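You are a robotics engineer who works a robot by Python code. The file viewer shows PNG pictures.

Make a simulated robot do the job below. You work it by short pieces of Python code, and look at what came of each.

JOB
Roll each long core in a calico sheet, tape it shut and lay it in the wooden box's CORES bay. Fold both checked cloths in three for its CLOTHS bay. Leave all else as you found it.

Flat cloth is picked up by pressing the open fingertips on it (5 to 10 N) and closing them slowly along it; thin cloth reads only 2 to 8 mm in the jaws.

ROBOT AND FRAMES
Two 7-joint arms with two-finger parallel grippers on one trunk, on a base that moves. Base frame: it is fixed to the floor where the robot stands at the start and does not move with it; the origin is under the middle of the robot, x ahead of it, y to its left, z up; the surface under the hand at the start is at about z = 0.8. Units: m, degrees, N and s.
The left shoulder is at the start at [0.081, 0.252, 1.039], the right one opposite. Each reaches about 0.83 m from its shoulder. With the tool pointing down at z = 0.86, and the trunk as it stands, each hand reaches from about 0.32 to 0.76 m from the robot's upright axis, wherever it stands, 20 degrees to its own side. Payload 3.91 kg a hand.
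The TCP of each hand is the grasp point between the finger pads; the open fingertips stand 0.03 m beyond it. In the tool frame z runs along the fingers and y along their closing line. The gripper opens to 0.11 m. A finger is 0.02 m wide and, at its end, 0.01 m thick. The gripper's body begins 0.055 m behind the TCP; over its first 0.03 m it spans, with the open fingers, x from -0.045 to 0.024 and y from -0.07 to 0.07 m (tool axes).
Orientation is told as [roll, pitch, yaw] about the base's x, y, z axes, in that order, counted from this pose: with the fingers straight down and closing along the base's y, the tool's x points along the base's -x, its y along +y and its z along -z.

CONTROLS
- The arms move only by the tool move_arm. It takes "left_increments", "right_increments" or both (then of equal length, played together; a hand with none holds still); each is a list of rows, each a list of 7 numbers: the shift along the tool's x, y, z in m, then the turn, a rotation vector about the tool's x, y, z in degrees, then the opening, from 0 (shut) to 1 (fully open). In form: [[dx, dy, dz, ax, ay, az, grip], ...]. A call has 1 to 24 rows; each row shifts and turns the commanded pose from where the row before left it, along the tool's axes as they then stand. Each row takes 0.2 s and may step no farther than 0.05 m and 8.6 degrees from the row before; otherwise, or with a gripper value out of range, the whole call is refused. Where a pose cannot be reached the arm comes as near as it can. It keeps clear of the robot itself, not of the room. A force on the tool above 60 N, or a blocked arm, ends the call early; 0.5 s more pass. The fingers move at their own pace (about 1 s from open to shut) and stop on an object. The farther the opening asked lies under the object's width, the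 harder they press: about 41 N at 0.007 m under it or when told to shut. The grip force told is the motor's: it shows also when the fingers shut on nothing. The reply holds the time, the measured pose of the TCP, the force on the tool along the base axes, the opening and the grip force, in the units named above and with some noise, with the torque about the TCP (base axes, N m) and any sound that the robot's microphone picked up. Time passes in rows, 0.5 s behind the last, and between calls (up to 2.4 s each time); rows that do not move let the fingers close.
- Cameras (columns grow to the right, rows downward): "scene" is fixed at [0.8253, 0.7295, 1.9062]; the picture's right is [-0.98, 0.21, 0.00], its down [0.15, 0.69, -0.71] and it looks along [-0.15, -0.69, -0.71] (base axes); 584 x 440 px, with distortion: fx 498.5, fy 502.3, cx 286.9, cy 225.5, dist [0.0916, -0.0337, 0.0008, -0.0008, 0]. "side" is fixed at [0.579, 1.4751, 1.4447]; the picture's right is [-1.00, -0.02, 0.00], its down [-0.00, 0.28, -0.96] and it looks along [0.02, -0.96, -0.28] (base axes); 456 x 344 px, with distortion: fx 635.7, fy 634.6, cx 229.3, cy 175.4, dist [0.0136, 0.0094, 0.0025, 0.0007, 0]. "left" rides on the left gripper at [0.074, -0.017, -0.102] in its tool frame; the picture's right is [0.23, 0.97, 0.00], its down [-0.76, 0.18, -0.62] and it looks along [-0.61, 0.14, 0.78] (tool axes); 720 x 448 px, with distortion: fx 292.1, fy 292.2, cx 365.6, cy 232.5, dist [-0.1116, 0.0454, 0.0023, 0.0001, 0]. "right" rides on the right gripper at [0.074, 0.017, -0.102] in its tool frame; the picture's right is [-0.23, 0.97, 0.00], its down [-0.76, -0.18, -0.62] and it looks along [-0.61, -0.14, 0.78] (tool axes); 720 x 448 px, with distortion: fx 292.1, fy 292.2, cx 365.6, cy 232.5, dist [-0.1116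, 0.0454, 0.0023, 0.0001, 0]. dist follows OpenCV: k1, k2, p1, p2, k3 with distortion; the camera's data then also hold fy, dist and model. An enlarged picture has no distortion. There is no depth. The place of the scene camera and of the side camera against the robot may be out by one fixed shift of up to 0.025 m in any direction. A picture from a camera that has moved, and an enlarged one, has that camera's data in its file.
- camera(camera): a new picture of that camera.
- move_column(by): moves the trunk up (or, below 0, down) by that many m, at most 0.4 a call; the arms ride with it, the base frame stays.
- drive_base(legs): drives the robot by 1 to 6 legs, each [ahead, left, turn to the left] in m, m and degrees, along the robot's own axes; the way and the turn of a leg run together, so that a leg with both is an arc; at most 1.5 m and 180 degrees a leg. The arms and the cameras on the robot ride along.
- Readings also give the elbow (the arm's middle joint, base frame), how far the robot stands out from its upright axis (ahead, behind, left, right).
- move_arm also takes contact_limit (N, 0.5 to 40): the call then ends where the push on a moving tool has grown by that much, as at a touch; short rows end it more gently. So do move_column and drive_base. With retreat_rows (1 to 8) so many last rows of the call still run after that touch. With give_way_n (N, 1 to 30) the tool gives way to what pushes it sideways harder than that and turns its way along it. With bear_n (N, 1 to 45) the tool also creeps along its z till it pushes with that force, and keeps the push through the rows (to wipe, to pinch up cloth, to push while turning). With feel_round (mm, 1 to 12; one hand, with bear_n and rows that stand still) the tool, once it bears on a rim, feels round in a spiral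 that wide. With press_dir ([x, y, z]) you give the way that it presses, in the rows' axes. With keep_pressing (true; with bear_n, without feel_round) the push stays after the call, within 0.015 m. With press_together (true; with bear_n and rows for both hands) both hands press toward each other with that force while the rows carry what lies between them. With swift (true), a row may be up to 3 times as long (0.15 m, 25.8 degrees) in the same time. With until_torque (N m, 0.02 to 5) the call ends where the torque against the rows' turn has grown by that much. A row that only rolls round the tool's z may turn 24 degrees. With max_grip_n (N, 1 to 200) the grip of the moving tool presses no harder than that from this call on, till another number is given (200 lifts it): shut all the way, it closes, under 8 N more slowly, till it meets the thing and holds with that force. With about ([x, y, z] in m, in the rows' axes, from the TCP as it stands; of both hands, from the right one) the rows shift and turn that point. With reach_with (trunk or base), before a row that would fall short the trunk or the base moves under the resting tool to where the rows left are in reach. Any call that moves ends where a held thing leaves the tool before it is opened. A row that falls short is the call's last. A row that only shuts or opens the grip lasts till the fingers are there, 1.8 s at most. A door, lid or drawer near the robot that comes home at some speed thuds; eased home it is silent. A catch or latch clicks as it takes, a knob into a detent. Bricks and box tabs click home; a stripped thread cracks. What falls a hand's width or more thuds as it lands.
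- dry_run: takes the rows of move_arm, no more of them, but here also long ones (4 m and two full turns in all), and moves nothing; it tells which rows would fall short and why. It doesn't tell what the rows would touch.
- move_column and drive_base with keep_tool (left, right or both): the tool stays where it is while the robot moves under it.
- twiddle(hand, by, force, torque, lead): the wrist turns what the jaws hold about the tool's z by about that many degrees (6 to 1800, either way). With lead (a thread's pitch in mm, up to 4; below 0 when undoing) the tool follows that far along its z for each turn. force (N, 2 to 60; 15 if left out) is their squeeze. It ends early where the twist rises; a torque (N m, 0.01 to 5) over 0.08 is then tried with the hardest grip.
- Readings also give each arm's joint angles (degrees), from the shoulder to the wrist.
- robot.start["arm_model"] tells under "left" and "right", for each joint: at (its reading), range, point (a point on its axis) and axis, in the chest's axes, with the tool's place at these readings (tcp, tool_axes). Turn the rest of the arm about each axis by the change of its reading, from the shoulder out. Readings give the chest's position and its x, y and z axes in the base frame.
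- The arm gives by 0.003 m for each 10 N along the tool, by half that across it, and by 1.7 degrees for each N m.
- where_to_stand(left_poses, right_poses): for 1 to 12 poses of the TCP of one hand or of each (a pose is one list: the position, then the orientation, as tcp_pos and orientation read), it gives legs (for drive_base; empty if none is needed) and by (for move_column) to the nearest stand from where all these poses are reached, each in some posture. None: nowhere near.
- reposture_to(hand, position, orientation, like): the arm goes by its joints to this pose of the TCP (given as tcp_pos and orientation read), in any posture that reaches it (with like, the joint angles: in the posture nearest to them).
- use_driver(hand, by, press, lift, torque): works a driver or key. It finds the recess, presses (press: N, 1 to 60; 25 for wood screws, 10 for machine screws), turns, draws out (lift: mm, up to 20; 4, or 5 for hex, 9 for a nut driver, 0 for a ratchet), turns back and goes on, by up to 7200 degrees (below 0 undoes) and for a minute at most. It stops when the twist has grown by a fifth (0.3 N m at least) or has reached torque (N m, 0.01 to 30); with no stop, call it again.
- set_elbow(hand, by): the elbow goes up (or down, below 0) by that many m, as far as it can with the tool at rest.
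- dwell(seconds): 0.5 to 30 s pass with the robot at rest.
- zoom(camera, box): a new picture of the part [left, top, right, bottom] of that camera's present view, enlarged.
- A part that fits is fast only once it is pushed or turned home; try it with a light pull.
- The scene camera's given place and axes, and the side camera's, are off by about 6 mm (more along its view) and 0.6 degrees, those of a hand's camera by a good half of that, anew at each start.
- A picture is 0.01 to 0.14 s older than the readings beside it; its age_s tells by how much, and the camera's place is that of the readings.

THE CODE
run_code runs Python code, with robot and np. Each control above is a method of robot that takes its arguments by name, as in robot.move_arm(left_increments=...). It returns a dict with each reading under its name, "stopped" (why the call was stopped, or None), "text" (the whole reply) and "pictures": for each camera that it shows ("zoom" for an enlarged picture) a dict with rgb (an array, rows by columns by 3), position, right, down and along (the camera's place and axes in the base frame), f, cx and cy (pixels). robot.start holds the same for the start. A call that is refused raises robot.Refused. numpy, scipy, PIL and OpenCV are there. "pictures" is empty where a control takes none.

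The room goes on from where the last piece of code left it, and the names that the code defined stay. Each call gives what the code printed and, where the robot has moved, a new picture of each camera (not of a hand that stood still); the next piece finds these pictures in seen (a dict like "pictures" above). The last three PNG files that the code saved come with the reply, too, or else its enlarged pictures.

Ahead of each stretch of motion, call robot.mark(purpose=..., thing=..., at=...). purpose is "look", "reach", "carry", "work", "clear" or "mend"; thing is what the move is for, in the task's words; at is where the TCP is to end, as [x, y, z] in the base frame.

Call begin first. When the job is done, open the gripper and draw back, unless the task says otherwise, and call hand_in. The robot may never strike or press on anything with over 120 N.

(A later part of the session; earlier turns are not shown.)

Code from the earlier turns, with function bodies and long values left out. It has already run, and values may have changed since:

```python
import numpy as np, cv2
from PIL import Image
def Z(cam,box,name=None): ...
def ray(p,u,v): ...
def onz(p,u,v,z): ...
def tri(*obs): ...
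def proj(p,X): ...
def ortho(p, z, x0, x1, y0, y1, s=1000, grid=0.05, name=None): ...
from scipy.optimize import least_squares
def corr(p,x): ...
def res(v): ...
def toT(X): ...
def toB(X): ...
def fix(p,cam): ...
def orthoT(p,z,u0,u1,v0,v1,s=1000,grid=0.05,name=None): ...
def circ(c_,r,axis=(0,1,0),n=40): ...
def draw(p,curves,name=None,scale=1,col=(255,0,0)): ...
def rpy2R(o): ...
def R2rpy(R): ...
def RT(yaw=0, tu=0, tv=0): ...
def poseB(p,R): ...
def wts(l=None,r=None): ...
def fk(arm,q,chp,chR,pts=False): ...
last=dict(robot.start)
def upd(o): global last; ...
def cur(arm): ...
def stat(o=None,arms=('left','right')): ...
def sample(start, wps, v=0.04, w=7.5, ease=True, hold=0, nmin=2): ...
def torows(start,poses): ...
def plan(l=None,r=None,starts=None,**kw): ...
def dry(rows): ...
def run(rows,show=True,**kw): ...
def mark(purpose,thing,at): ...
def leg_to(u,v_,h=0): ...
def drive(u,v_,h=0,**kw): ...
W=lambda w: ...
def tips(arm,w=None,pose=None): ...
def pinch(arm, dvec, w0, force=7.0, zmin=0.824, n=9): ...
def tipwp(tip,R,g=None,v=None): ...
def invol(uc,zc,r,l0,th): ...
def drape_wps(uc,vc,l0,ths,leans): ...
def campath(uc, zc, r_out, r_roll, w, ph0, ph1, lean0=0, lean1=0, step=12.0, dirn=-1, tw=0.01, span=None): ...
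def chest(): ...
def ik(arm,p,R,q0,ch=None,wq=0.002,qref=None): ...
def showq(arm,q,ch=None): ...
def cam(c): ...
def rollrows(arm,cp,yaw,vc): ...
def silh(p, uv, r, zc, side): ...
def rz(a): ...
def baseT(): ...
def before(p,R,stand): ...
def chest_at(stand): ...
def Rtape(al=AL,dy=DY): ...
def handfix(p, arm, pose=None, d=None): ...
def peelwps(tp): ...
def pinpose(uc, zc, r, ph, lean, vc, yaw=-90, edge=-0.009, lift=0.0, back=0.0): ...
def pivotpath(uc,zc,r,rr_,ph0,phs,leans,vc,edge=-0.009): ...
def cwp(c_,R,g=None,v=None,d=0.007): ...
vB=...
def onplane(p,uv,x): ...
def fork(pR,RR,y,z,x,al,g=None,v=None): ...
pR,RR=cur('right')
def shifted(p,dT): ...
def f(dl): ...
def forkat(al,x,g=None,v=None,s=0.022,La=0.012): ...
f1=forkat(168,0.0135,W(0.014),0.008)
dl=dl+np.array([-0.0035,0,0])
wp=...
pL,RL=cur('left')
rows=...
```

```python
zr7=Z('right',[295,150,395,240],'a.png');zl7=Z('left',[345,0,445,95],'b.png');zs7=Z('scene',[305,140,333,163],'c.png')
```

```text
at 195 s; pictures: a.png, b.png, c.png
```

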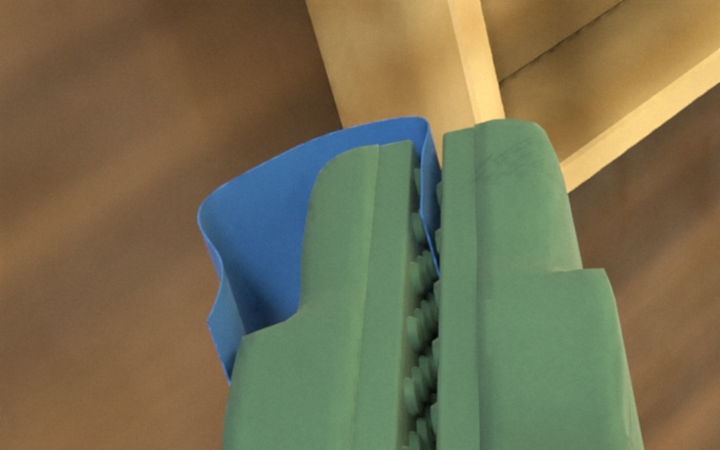

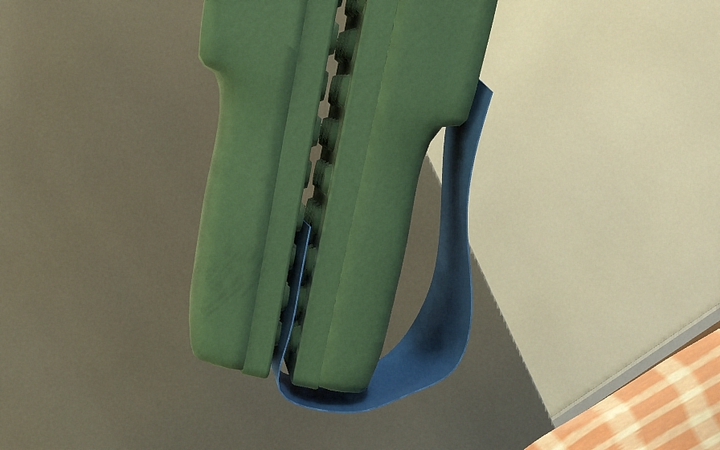

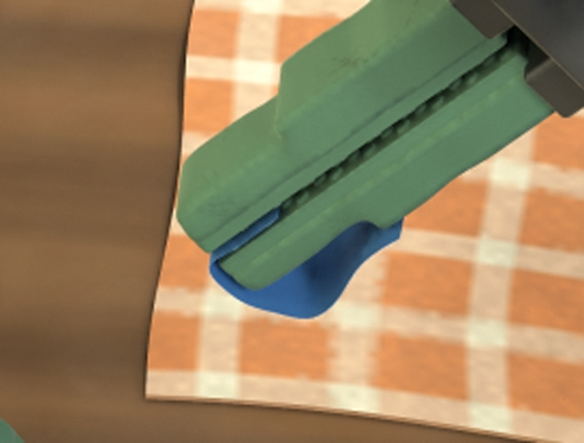

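```python
pR,RR=cur('right');pL,RL=cur('left');zq=handfix(zr7,'right');zl=handfix(zl7,'left');zs7c=fix(zs7,'scene')
def fitshift(cam_,pts):
    def f(d_):
        c_=shifted(cam_,RR@d_);return np.concatenate([proj(c_,toB(pR+RR@np.array(X)))[0]-uv for X,uv in pts]+[d_*300])
    s=least_squares(f,np.zeros(3));print('shift',s.x,s.fun.round()[:-3]);return shifted(cam_,RR@s.x),s.x
print(proj(zl,toB(pR+RR@np.array([0.01,-0.0012,0.03]))),proj(zl,toB(pR+RR@np.array([0.01,-0.0145,0.005]))),proj(zq,toB(pR+RR@np.array([0.01,-0.0145,0.005]))))
zl_,dl2=fitshift(zl,[((0.01,-0.0012,0.03),(293,386)),((0.01,0.0012,0.03),(269,377)),((0.01,-0.0145,0.005),(468,122))])
zs_,_=fitshift(zs7c,[((0.01,0.0012,0.03),(205,252)),((0.01,-0.0145,0.005),(383,227))])
eR=[(420,118),(380,121),(330,133),(280,153),(235,178),(205,200),(198,218),(208,248),(221,280),(209,323)]
eL=np.array([(279,392),(298,408),(345,412),(400,400),(440,384),(464,360),(471,320),(468,250),(470,185),(481,130),(492,92)],float)
eS=np.array([(210,262),(225,287),(265,309),(305,319),(325,305),(345,275),(370,252),(400,237)],float)
for nm,cam2,e2 in(('left',zl_,eL),('scene',zs_,eS)):
    es=np.concatenate([np.linspace(a_,b_,15) for a_,b_ in zip(e2,e2[1:])])
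    for a_ in eR:
        c_=[tri((zq,*a_),(cam2,*b_)) for b_ in es];i=int(np.argmin([np.linalg.norm(np.cross(c[0]-ray(zq,*a_)[0],ray(zq,*a_)[1])) for c in c_]));print(nm,a_,es[i].round(),RR.T@(toT(c_[i][0])-pR),c_[i][1])
```

```text
[[283.3974 361.0569]] [[436.1006 147.835 ]] [[275.2474 297.6112]]
shift [-0.0285 -0.0011  0.0027] [-4. -5. -1. -1.  5.  5.]
shift [-0.0088 -0.0073  0.008 ] [ 11.  -4. -11.   4.]
left (420, 118) [290. 401.] [ 0.0111 -0.0016  0.0318] [0.0, 0.0]
left (380, 121) [325. 410.] [ 0.0116 -0.0056  0.0319] [0.0, 0.0]
left (330, 133) [372. 406.] [ 0.0122 -0.0106  0.0305] [0.0001, 0.0001]
left (280, 153) [426. 390.] [ 0.0124 -0.0157  0.0279] [0.0001, 0.0001]
left (235, 178) [492.  92.] [ 0.0236 -0.0132  0.0023] [0.0001, 0.0001]
left (205, 200) [492.  92.] [ 0.0224 -0.0148  0.002 ] [0.0014, 0.0014]
left (198, 218) [492.  92.] [ 0.0209 -0.0154  0.0018] [0.0018, 0.0018]
left (208, 248) [492.  92.] [ 0.018  -0.0158  0.0018] [0.0017, 0.0017]
left (221, 280) [492.  92.] [ 0.0147 -0.0161  0.0018] [0.0014, 0.0014]
left (209, 323) [492.  92.] [ 0.0109 -0.0176  0.0015] [0.0022, 0.0022]
scene (420, 118) [214. 269.] [ 0.0104 -0.0018  0.0332] [0.0001, 0.0001]
scene (380, 121) [225. 287.] [ 0.0104 -0.0062  0.0345] [0.0001, 0.0001]
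scene (330, 133) [251. 301.] [ 0.0112 -0.0112  0.0325] [0.0001, 0.0001]
scene (280, 153) [276. 312.] [ 0.0111 -0.0164  0.0305] [0.0, 0.0]
scene (235, 178) [329. 299.] [ 0.0156 -0.0182  0.0184] [0.0, 0.0]
scene (205, 200) [325. 305.] [ 0.0115 -0.022   0.0224] [0.0011, 0.0011]
scene (198, 218) [325. 305.] [ 0.0088 -0.0236  0.0239] [0.0013, 0.0013]
scene (208, 248) [325. 305.] [ 0.004  -0.0253  0.0264] [0.0007, 0.0007]
scene (221, 280) [329. 299.] [-0.0002 -0.0261  0.027 ] [0.0, 0.0]
scene (209, 323) [325. 305.] [-0.0095 -0.0316  0.0338] [0.0002, 0.0002]
at 195 s; pictures: none, as the robot has not moved
```

```python
def cornerpose(pR,RR,Pc,al,w,gam=20,tw=28,g=None,v=None):
    a=np.radians(al);D=np.array([0,-np.sin(a),np.cos(a)]);N=np.array([0,np.cos(a),np.sin(a)]);X=np.array([1.,0,0])
    g_,t_=np.radians(gam),np.radians(tw)
    w0=X*np.cos(g_)-D*np.sin(g_);xl=-D*np.cos(g_)-X*np.sin(g_)
    wv=w0*np.cos(t_)+N*np.sin(t_);n2=N*np.cos(t_)-w0*np.sin(t_)
    zl=-wv;R=np.stack([xl,np.cross(zl,xl),zl],1)
    tcp=np.array(Pc)-0.01*xl+n2*w/2-0.03*zl
    x=(pR+RR@tcp,RR@R,W(w) if g is None else g);return x+(v,) if v else x
def cornerpath(al):
    a=np.radians(al);La=0.02
    y,z=(-0.001,0.031+La) if abs(a)<1e-3 else (-0.001-La/a*(1-np.cos(a)),0.031+La/a*np.sin(a))
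    return np.array([0.0075,y-0.004*np.sin(a),z+0.004*np.cos(a)])
RB=RT(-90,45,22);PB=tipwp([0.60,vB,1.0],RB)[0]
q,e=ik('right',PB,RB,last['right_joint angles']);print(e,showq('right',q))
q=np.array([123,26,-100,76,7,66,20.])
for al in(185,150,120,90,60,30,0):
    w_=cornerpose(PB,RB,cornerpath(al),al,0.002);q,e=ik('left',w_[0],w_[1],q);print(al,cornerpath(al),round(e,3),showq('left',q))
Pc0=np.array([0.0075,-0.0152,0.0235])
f0=cornerpose(PB,RB,Pc0+[0.03,-0.008,0.006],185,0.016)
pL,RL=cur('left')
mids=[cornerpose(PB,RB,Pc0+[0.075,-0.005,0.01],al,0.02,gam=20*k,tw=28*k) for al,k in((60,0.2),(130,0.6))]
rows=plan(l=mids+[f0],r=[(PB,RB,None)],v=0.04,w=8.2);d=dry(rows)
```

```text
0.00042983195256865285 q [ 155.   27. -101.  128. -113.   88.   45.] elbow [ 0.571 -0.597  1.2  ] wrist [ 0.445 -0.321  1.144] tcp [ 0.579 -0.271  1.02 ] lean 49
185 [ 0.0075 -0.013   0.0265] 0.001 q [120.  29. -99.  89.  21.  49.  30.] elbow [0.283 0.113 1.02 ] wrist [ 0.545 -0.04   0.964] tcp [ 0.577 -0.224  0.998] lean 101
150 [ 0.0075 -0.0173  0.0314] 0.001 q [117.  17. -95.  66.  10.  78.   9.] elbow [0.328 0.062 1.003] wrist [ 0.617 -0.036  0.953] tcp [ 0.584 -0.22   0.988] lean 100
120 [ 0.0075 -0.0188  0.0373] 0.002 q [118.   3. -94.  41.   1. 102. -12.] elbow [ 0.37  -0.007  1.011] wrist [ 0.674 -0.045  0.976] tcp [ 0.595 -0.218  0.983] lean 92
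90 [ 0.0075 -0.0177  0.0437] 1.244 q [ 125.   -6. -106.   26.   -0.  113.  -42.] elbow [ 0.388 -0.057  1.044] wrist [ 0.695 -0.061  1.022] tcp [ 0.599 -0.22   0.982] lean 78
60 [ 0.0075 -0.014   0.0495] 1.553 q [ 133.  -11. -121.   23.   -0.  113.  -73.] elbow [ 0.391 -0.082  1.079] wrist [ 0.699 -0.083  1.078] tcp [ 0.608 -0.221  0.986] lean 61
30 [ 0.0075 -0.0081  0.0536] 0.0 q [ 138.  -13. -122.   22.   -9.  108. -100.] elbow [ 0.389 -0.096  1.105] wrist [ 0.697 -0.106  1.127] tcp [ 0.626 -0.223  0.996] lean 46
0 [ 0.0075 -0.001   0.055 ] 0.002 q [ 148.   -0. -117.   53.  -19.   81. -118.] elbow [ 0.354 -0.033  1.169] wrist [ 0.65  -0.12   1.161] tcp [ 0.628 -0.227  1.006] lean 35
dry 26 rows: every row is in reach
at 195 s; pictures: scene, side
```

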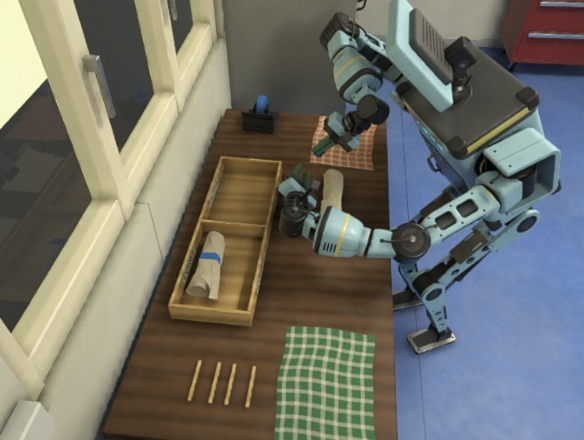

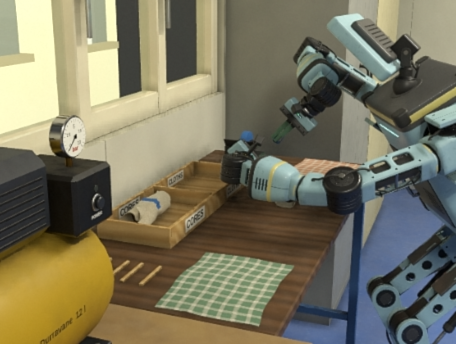

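```python
RB=RT(-90,45,18);PB=tipwp([0.59,vB,1.0],RB)[0]
q=np.array([123,26,-100,76,7,66,20.])
for al,gm,tw_ in((185,20,28),(150,17,10),(120,14,3),(90,12,0),(60,10,0),(30,10,0),(0,10,0)):
    w_=cornerpose(PB,RB,cornerpath(al),al,0.002,gm,tw_);q,e=ik('left',w_[0],w_[1],q);print(al,round(e,3),showq('left',q))
dguess=np.array([-0.005,0.001,-0.009])
f0=cornerpose(PB,RB,Pc0+[0.022,-0.006,0.004]-dguess,185,0.016)
mids=[cornerpose(PB,RB,Pc0+[0.07,-0.005,0.012],al,0.02,gam=20*k,tw=28*k) for al,k in((60,0.05),(135,0.4))]
rows=plan(l=mids+[f0],r=[(PB,RB,None)],v=0.04,w=8.4);d=dry(rows)
if 'every row' in d['text']:
    mark('mend','curled tape strip',f0[0])
    o=run(rows)
    zr7=Z('right',[270,80,430,240],'a.png');zl7=Z('left',[300,90,460,230],'b.png')
```

```text
185 0.001 q [117.  30. -97.  91.  23.  49.  27.] elbow [0.277 0.117 1.004] wrist [ 0.535 -0.043  0.948] tcp [ 0.567 -0.224  0.996] lean 105
150 0.001 q [ 125.   17. -100.   67.    3.   79.   12.] elbow [0.331 0.063 1.046] wrist [ 0.62  -0.036  1.005] tcp [ 0.576 -0.221  0.994] lean 87
120 0.0 q [129.  15. -98.  65. -10.  80. -11.] elbow [0.336 0.055 1.068] wrist [ 0.627 -0.045  1.051] tcp [ 0.58  -0.219  0.992] lean 72
90 0.0 q [129.  18. -94.  70. -22.  74. -34.] elbow [0.327 0.066 1.071] wrist [ 0.613 -0.05   1.072] tcp [ 0.585 -0.218  0.988] lean 64
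60 0.0 q [126.  20. -88.  74. -30.  68. -58.] elbow [0.32  0.076 1.057] wrist [ 0.602 -0.049  1.073] tcp [ 0.594 -0.217  0.985] lean 62
30 0.0 q [122.  21. -83.  77. -38.  64. -83.] elbow [0.317 0.08  1.041] wrist [ 0.595 -0.05   1.075] tcp [ 0.603 -0.218  0.987] lean 62
0 0.0 q [ 118.   21.  -76.   79.  -44.   61. -109.] elbow [0.314 0.083 1.02 ] wrist [ 0.588 -0.049  1.072] tcp [ 0.611 -0.22   0.992] lean 65
dry 25 rows: every row is in reach
left pT [ 0.562  -0.1969  0.9876] rpyT [113.8 -52.1 170.6] F [ 4.7 -0.5  0.4] Tq [-0.01 -0.18 -0.65] w 0.0175 gf 0.1 q [116.3, 32.8, -97.0, 90.6, 21.4, 52.5, 28.5]
right pT [ 0.5691 -0.2693  1.02  ] rpyT [ 44.8  17.6 -90.1] F [ 0.7 -0.9 -0.5] Tq [ 0.08 -0.01  0.07] w 0.0016 gf 20.5 q [153.8, 25.0, -98.0, 126.4, -109.9, 93.1, 42.8]
t 201.1 base T [ 0.0969 -0.3997] 24.9 trunk [-0.303, 0.211]
TEXT: ["left joints allow a turn about the tool's z of: [260.0, -170.0]", "right joints allow a turn about the tool's z of: [140.0, -220.0]"]
at 201 s; pictures: scene, right, left, side, a.png, b.png
```

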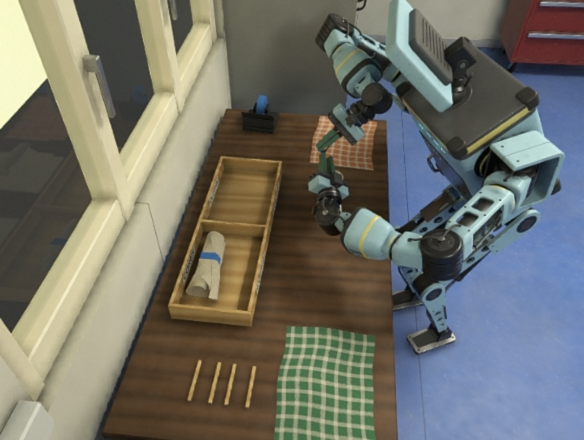

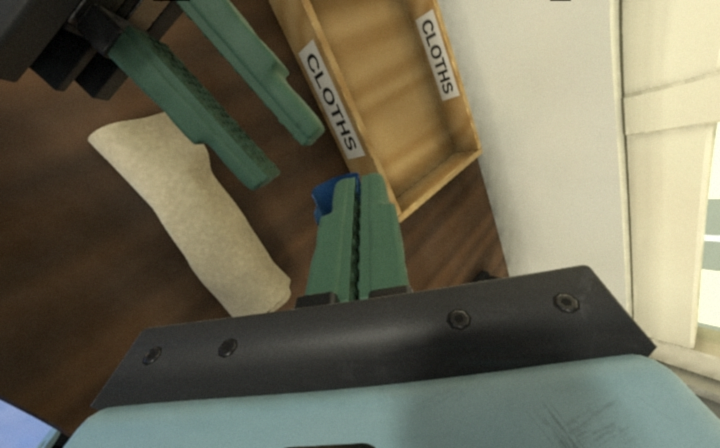

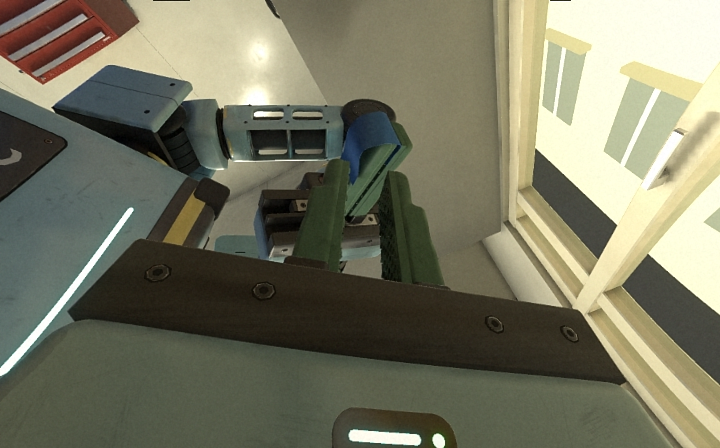

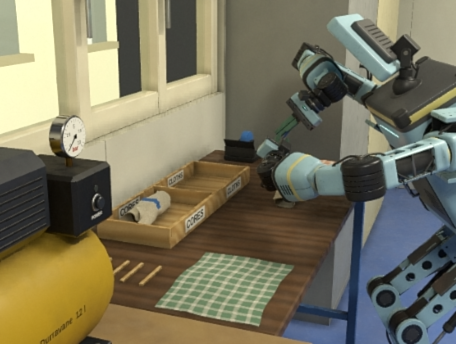

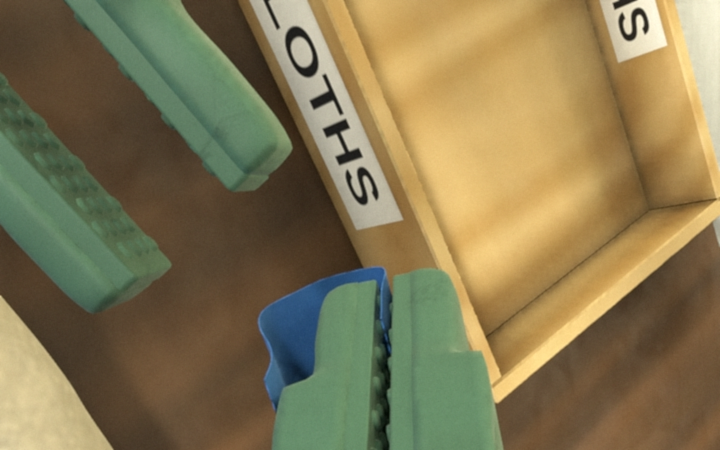

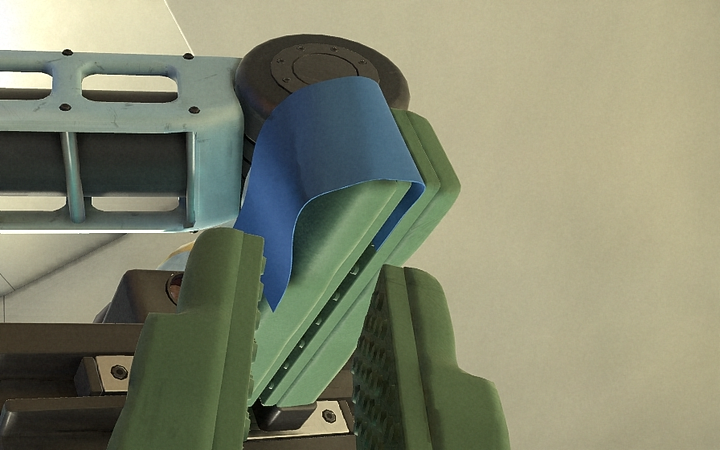

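```python
pR,RR=cur('right');pL,RL=cur('left');w=last['left_gripper_width']
zr8=Z('right',[235,105,395,235]);zl8=Z('left',[330,100,430,200])
zq=handfix(zr8,'right');zl=handfix(zl8,'left')
def box(p,R,w,th=0.0088):
    C_=[]
    for s in(1,-1):
        C_.append(p+np.array([[.01,s*w/2,.03],[.01,s*(w/2+th),.03],[-.01,s*(w/2+th),.03],[-.01,s*w/2,.03],[.01,s*w/2,.03],[.01,s*w/2,0.0]])@R.T)
        C_.append(p+np.array([[-.01,s*w/2,.03],[-.01,s*w/2,0.0]])@R.T)
    return C_
dl=dguess.copy()
draw(zq,box(pL+RR@dl,RL,w)+box(pR,RR,0.0024),'a.png',scale=2)
draw(shifted(zl,RR@dl),box(pL+RR@dl,RL,w)+box(pR,RR,0.0024),'b.png',scale=2)
```

```text
at 201 s; pictures: a.png, b.png
```

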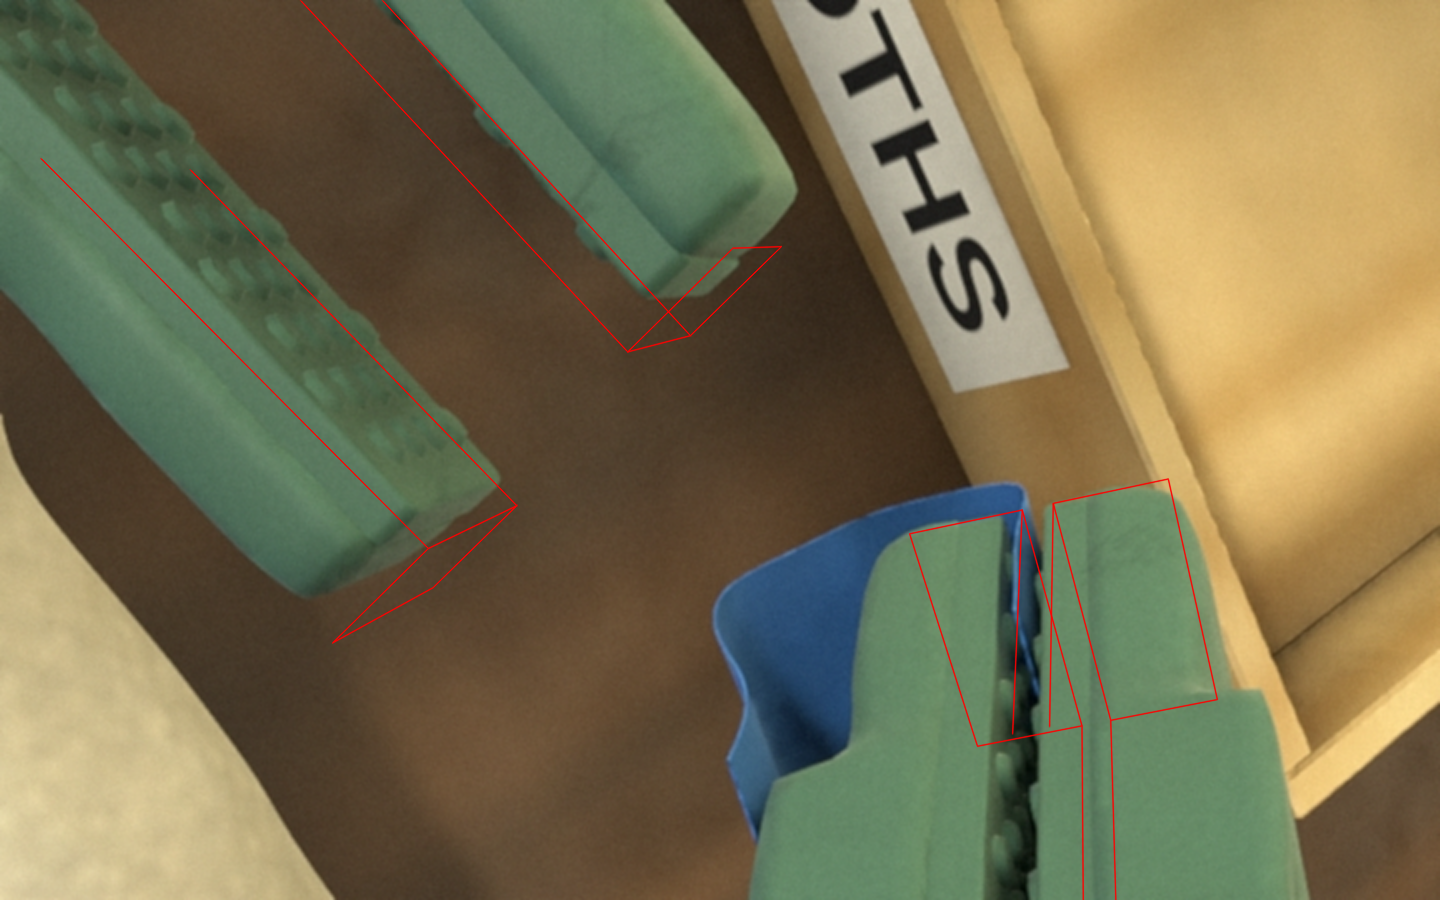

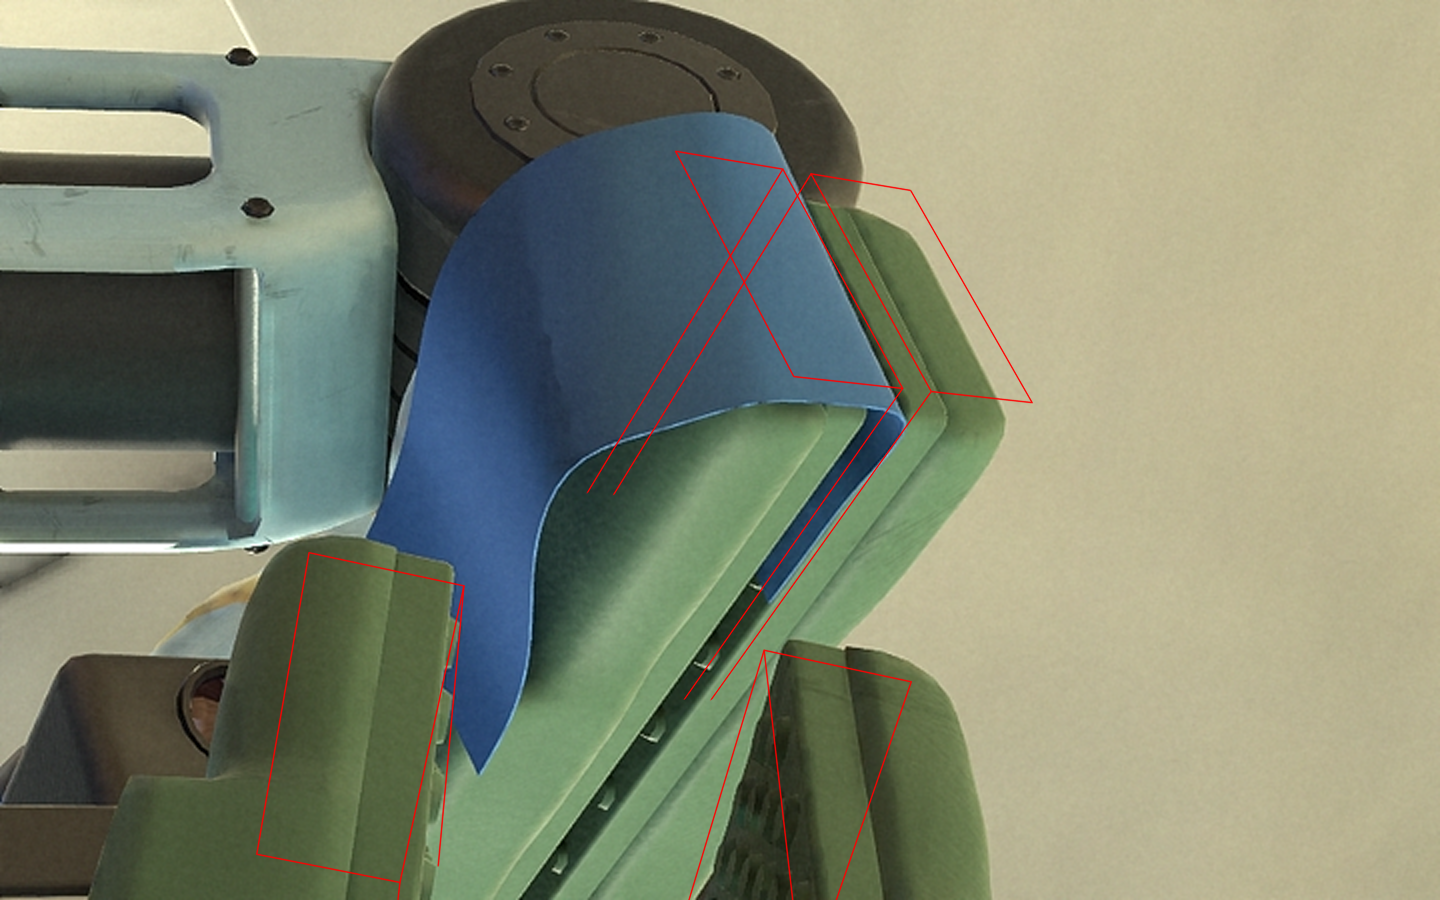

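```python
def calib(zq,zl,pR,RR,pL,RL,w,RO,RLf,LO,LR,x0=None):
    def cams_(x): return shifted(zq,RR@np.array([x[3],x[4],0])),shifted(zl,RR@x[:3]+RL@np.array([x[5],x[6],0]))
    def f(x):
        a_,b_=cams_(x);dT=RR@x[:3];r=[]
        for X,uv in RO: r+=list(proj(a_,toB(pR+RR@np.array(X)))[0]-np.array(uv)/2)
        for X,uv in RLf: r+=list(proj(a_,toB(pL+dT+RL@np.array(X)))[0]-np.array(uv)/2)
        for X,uv in LO: r+=list(proj(b_,toB(pL+dT+RL@np.array(X)))[0]-np.array(uv)/2)
        for X,uv in LR: r+=list(proj(b_,toB(pR+RR@np.array(X)))[0]-np.array(uv)/2)
        return np.array(r)
    s=least_squares(f,np.zeros(7));print('fit',s.x,s.fun.round());return s.x,*cams_(s.x)
h=w/2+0.0012
print('outer finger is y_L',np.sign((RR.T@RL)[1,1])*-1)
xf,zqf,zlf=calib(zq,zl,pR,RR,pL,RL,w,
  [((0.01,-0.002,0.03),(1003,517)),((0.01,0.002,0.03),(1046,508))],
  [((0.01,-h,0.03),(500,480)),((-0.01,-h,0.03),(412,517)),((-0.01,h,0.03),(655,298))],
  [((0.01,-h,0.03),(455,566)),((0.01,h,0.03),(786,640))],
  [((0.01,-0.002,0.03),(868,412)),((0.01,0.002,0.03),(915,402)),((-0.01,0.002,0.03),(808,203))])
dl=xf[:3]
eR=np.array([(1015,484),(940,494),(860,518),(790,552),(735,583),(714,618),(728,665),(745,710),(727,760)])/2
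eL=np.array([(903,420),(860,407),(780,402),(700,418),(610,445),(565,472),(538,530),(532,620),(522,695),(480,774)],float)/2
es=np.concatenate([np.linspace(a_,b_,15) for a_,b_ in zip(eL,eL[1:])]);E=[]
for k,a_ in enumerate(eR):
    c_=[tri((zqf,*a_),(zlf,*b_)) for b_ in es];e2=np.array([np.linalg.norm(np.cross(c[0]-ray(zqf,*a_)[0],ray(zqf,*a_)[1]))+0.002*abs(j/len(es)-k/8) for j,c in enumerate(c_)]);i=int(e2.argmin());E.append(RR.T@(toT(c_[i][0])-pR));print(a_,es[i].round(),E[-1],c_[i][1])
print('inner corner now',RR.T@(pL+RR@dl+RL@np.array([0.01,w/2,0.03])-pR))
```

```text
outer finger is y_L -1.0
fit [-0.0041  0.0011 -0.0053  0.      0.0006 -0.001  -0.0005] [ 0. -2.  5. -3.  2.  1.  2.  2. -8.  1. -0.  0.  5.  0. -0. -3. -0.  5. -6. -3.]
[507.5 242. ] [450. 210.] [ 0.0117 -0.0007  0.0308] [0.0, 0.0]
[470. 247.] [419. 203.] [ 0.0119 -0.0065  0.0315] [0.0, 0.0]
[430. 259.] [373. 204.] [ 0.0118 -0.0128  0.0305] [0.0001, 0.0001]
[395. 276.] [328. 216.] [ 0.0116 -0.0181  0.0278] [0.0001, 0.0001]
[367.5 291.5] [291. 231.] [ 0.0115 -0.022   0.0248] [0.0, 0.0]
[357. 309.] [269. 265.] [ 0.012  -0.0227  0.0194] [0.0, 0.0]
[364.  332.5] [262. 342.] [ 0.0145 -0.019   0.0078] [0.0, 0.0]
[372.5 355. ] [255. 359.] [ 0.0135 -0.0176  0.0033] [0.0, 0.0]
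[363.5 380. ] [240. 387.] [ 0.0138 -0.0176 -0.0024] [0.0002, 0.0002]
inner corner now [ 0.0306 -0.0198  0.0308]
at 201 s; pictures: none, as the robot has not moved
```

```python
Pc0=np.array([0.0075,-0.0165,0.0232])
f1=cornerpose(pR,RR,Pc0-dl,185,w)
wv=-f1[1][:,2]
rows=plan(l=[(f1[0]+0.018*wv,f1[1],None,0.006),(f1[0]+0.007*wv,f1[1],None,0.005)],hold=1)
o=run(rows)
pL,RL=cur('left');print('corner',RR.T@(pL+RR@dl+RL@np.array([0.01,w/2,0.03])-pR))
zr8=Z('right',[275,135,385,235],'a.png');zl8=Z('left',[330,120,430,220],'b.png')
```

```text
left pT [ 0.558  -0.2143  0.9856] rpyT [114.9 -52.5 169.7] F [ 4.8 -0.7  0.2] Tq [-0.03 -0.19 -0.65] w 0.0175 gf 0.0 q [115.1, 31.9, -96.2, 92.7, 21.9, 49.6, 27.5]
t 202.6 base T [ 0.0969 -0.3997] 24.9 trunk [-0.303, 0.211]
TEXT: ["left joints allow a turn about the tool's z of: [260.0, -170.0]"]
corner [ 0.0134 -0.0201  0.0256]
at 203 s; pictures: scene, left, side, a.png, b.png
```

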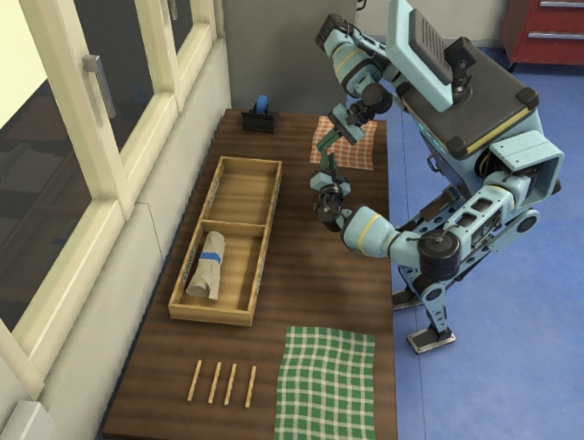

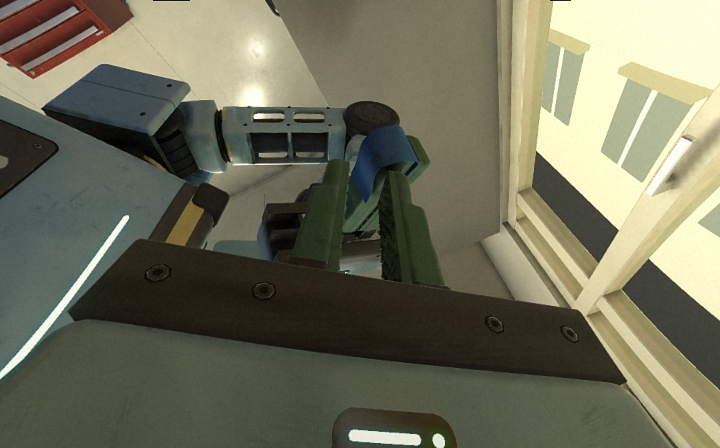

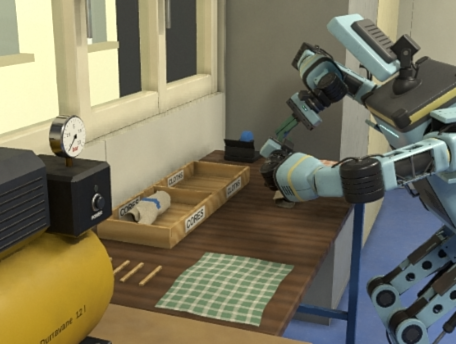

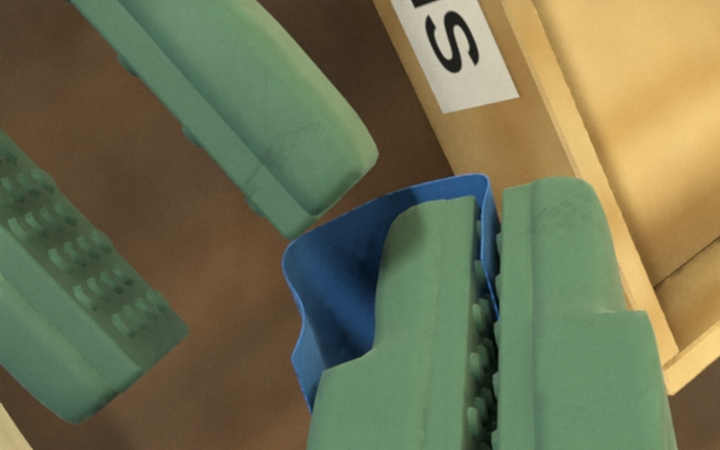

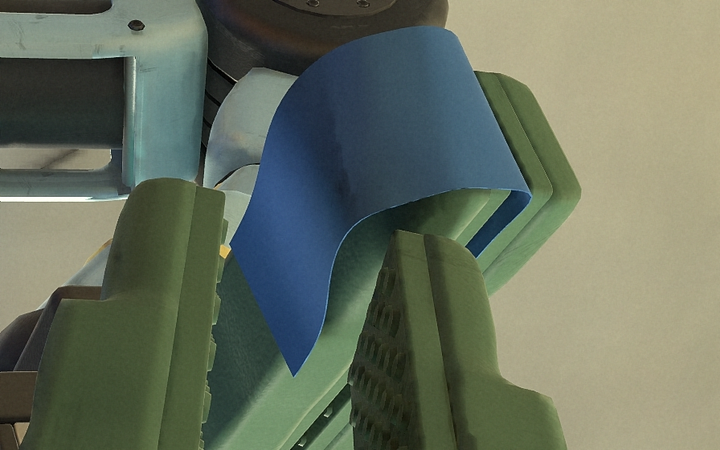

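```python
zq=handfix(zr8,'right');zl=handfix(zl8,'left')
zqf=shifted(zq,RR@np.array([xf[3],xf[4],0]));zlf=shifted(zl,RR@dl+RL@np.array([xf[5],xf[6],0]))
h=w/2+0.0012
cs=box(pL+RR@dl,RL,2*h)+box(pR,RR,0.004)+[pR+np.array(E)@RR.T]
fut=[box(pL+RR@dl+0.007*RL[:,2],RL,2*h)[0]]
for nm,c_ in(('a.png',zqf),('b.png',zlf)):
    im=draw(c_,cs,None,scale=2);c2=dict(c_);
    uv=(proj(c_,toB(fut[0]))+0.5)*2-0.5;cv2.polylines(im,[np.round(uv).astype(np.int32)],False,(255,255,0),1,cv2.LINE_AA);Image.fromarray(im).save(nm)
```

```text
at 203 s; pictures: a.png, b.png
```

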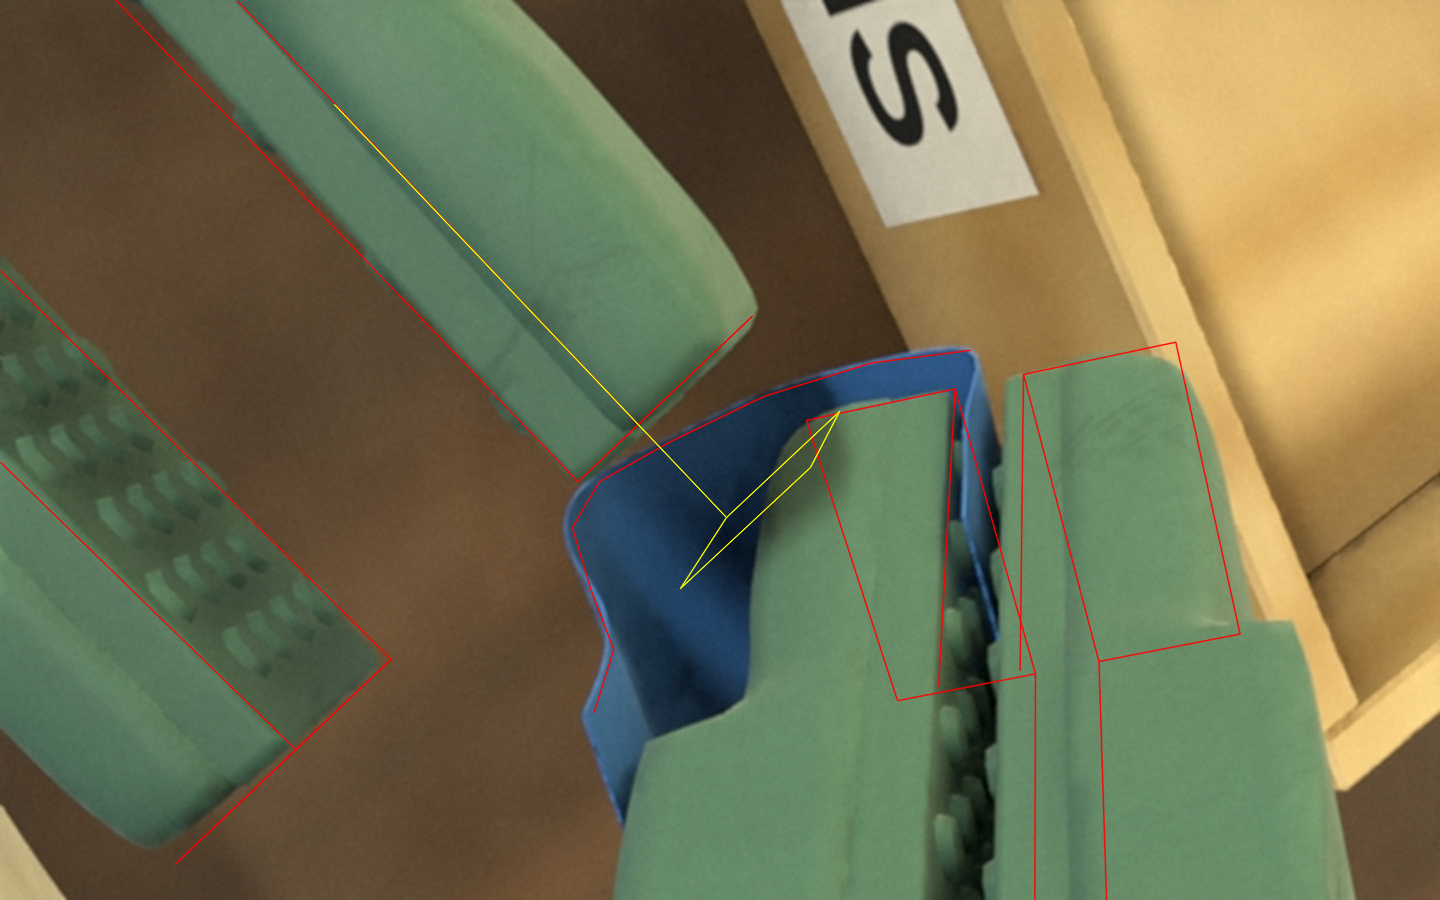

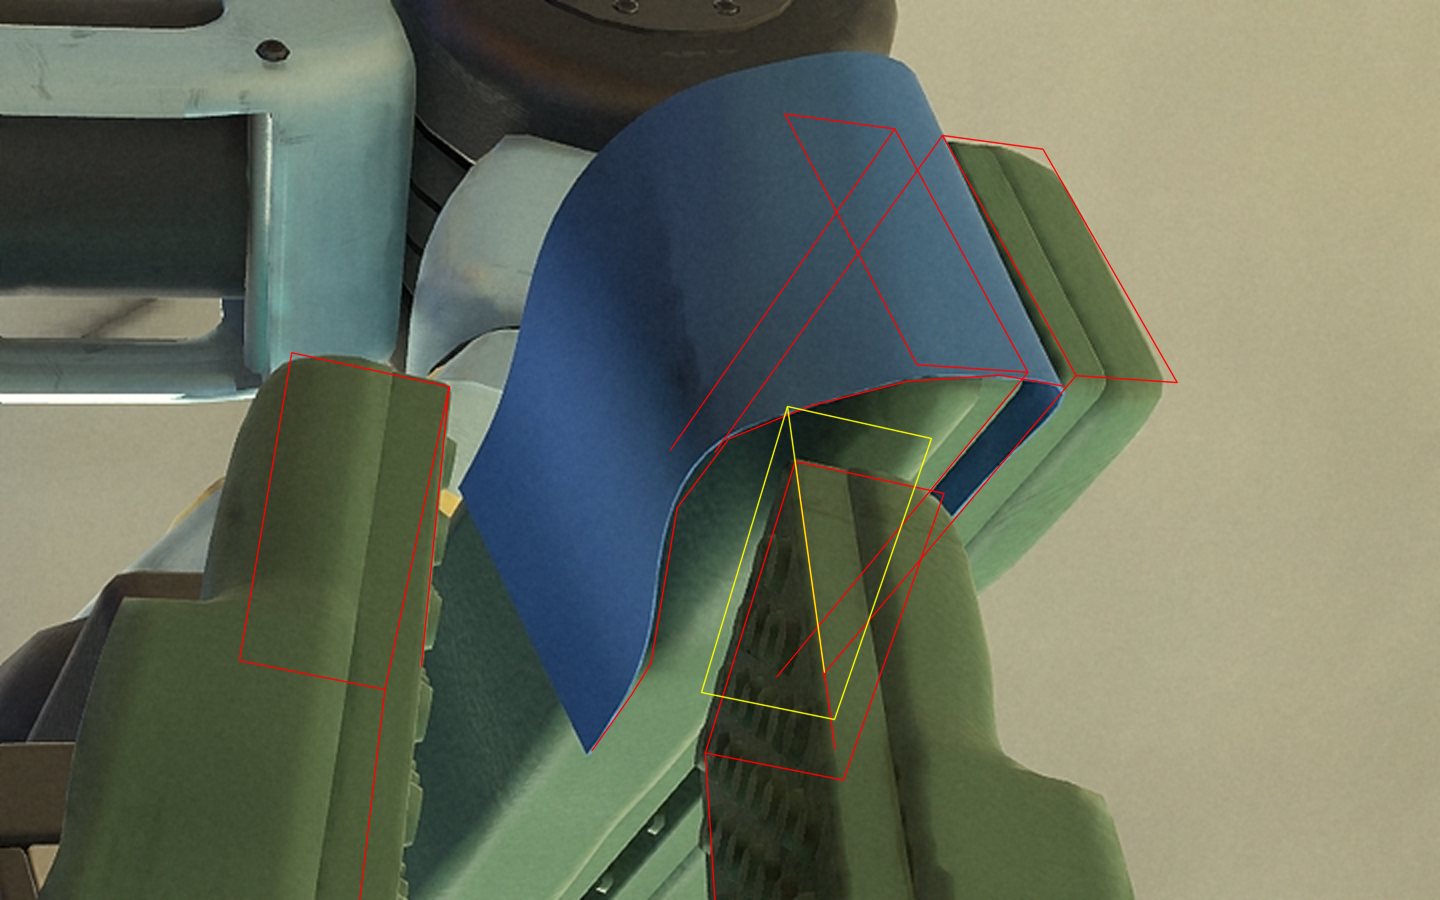

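```python
Pc0=np.array([0.0068,-0.0170,0.0222])
f1=cornerpose(pR,RR,Pc0-dl,185,w)
rows=plan(l=[(f1[0],f1[1],None,0.003)],hold=1,ease=False)
o=run(rows,contact_limit=5)
pL,RL=cur('left');print('corner',RR.T@(pL+RR@dl+RL@np.array([0.01,w/2,0.03])-pR))
zr8=Z('right',[275,135,385,235],'a.png');zl8=Z('left',[330,120,430,220],'b.png')
```

```text
left pT [ 0.5571 -0.2222  0.9877] rpyT [115.3 -52.1 169.5] F [ 4.3 -0.5  0.5] Tq [ 0.01 -0.18 -0.58] w 0.0175 gf 0.1 q [114.7, 31.4, -95.5, 93.4, 22.1, 48.5, 26.8]
t 203.9 base T [ 0.0969 -0.3997] 24.9 trunk [-0.303, 0.211]
TEXT: ["left joints allow a turn about the tool's z of: [260.0, -170.0]"]
corner [ 0.0067 -0.0174  0.0217]
at 204 s; pictures: scene, left, side, a.png, b.png
```

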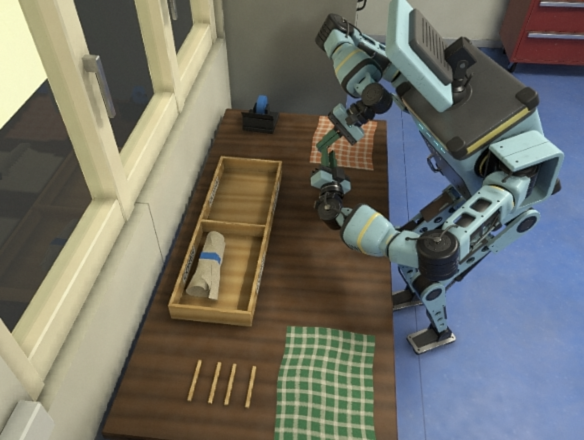

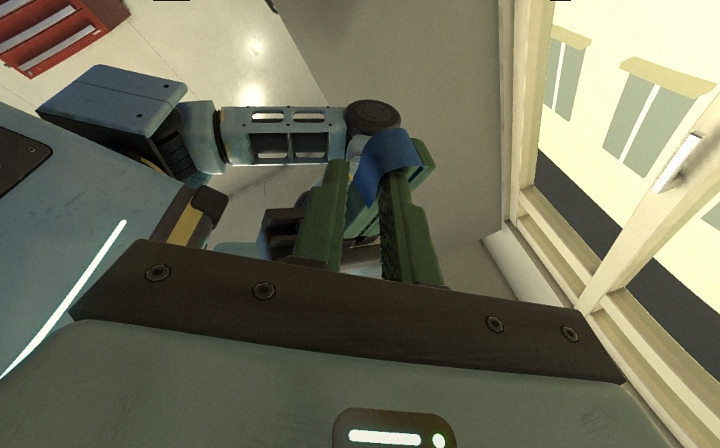

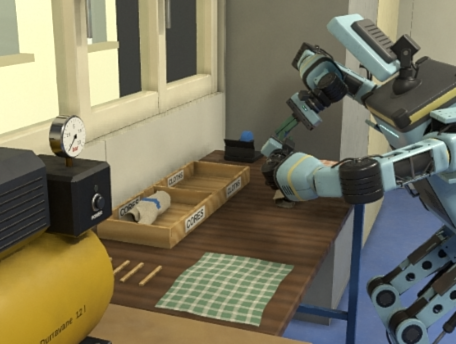

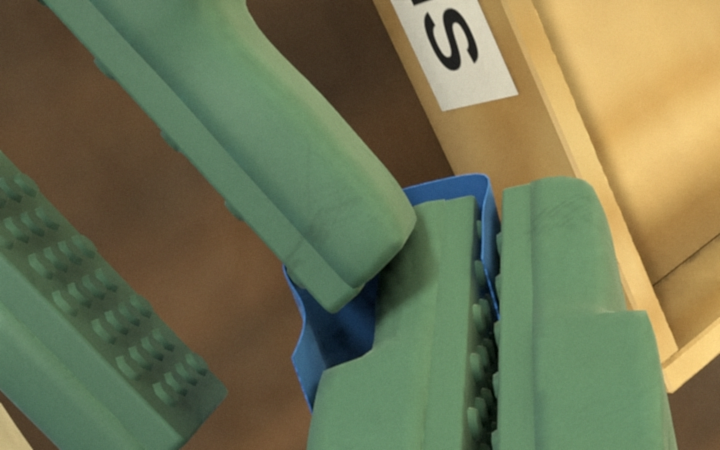

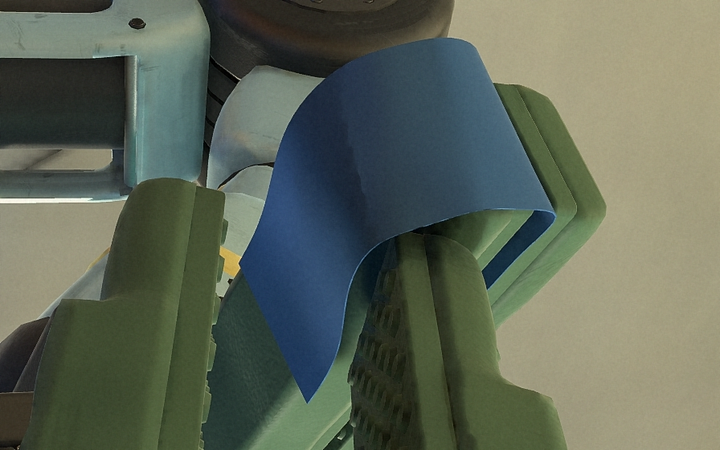

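```python
Pc1=np.array([0.004,-0.0212,0.0205])
ps=[]
for k,ww in zip([0.3,0.6,0.85,1,1,1,1],[0.0175,0.014,0.0105,0.007,0.0035,0.0012,0.0012]):
    ps.append(cornerpose(pR,RR,Pc0+(Pc1-Pc0)*k-dl,185,ww,20,28-14*k))
gs=[0.0175,0.0175,0.014,0.0105,0.007,0.0035,0,0]
ps=ps+[ps[-1]]
ps=[(p_,R_,W(g_)) for (p_,R_,_),g_ in zip(ps,gs)]
rows={'left':torows(cur('left'),ps)}
o=run(rows,max_grip_n=12);stat(None,('right',))
zr8=Z('right',[275,135,385,235],'a.png');zl8=Z('left',[330,120,430,220],'b.png')
```

```text
left pT [ 0.5667 -0.2188  0.9953] rpyT [100.1 -52.2 170.3] F [4.3 3.3 0.7] Tq [-0.01 -0.11 -0.65] w 0.0014 gf 13.4 q [123.0, 25.3, -101.0, 81.5, 14.2, 62.8, 36.8]
t 206.3 base T [ 0.0969 -0.3997] 24.9 trunk [-0.303, 0.211]
TEXT: ["left joints allow a turn about the tool's z of: [260.0, -160.0]"]
right pT [ 0.5692 -0.2706  1.0199] rpyT [ 44.8  17.4 -90.3] F [ 1.4 -5.  -0.6] Tq [-0.02  0.02  0.06] w 0.0016 gf 21.0 q [153.9, 25.1, -98.0, 126.5, -109.7, 93.3, 42.8]
t 206.3 base T [ 0.0969 -0.3997] 24.9 trunk [-0.303, 0.211]
at 206 s; pictures: scene, left, side, a.png, b.png
```

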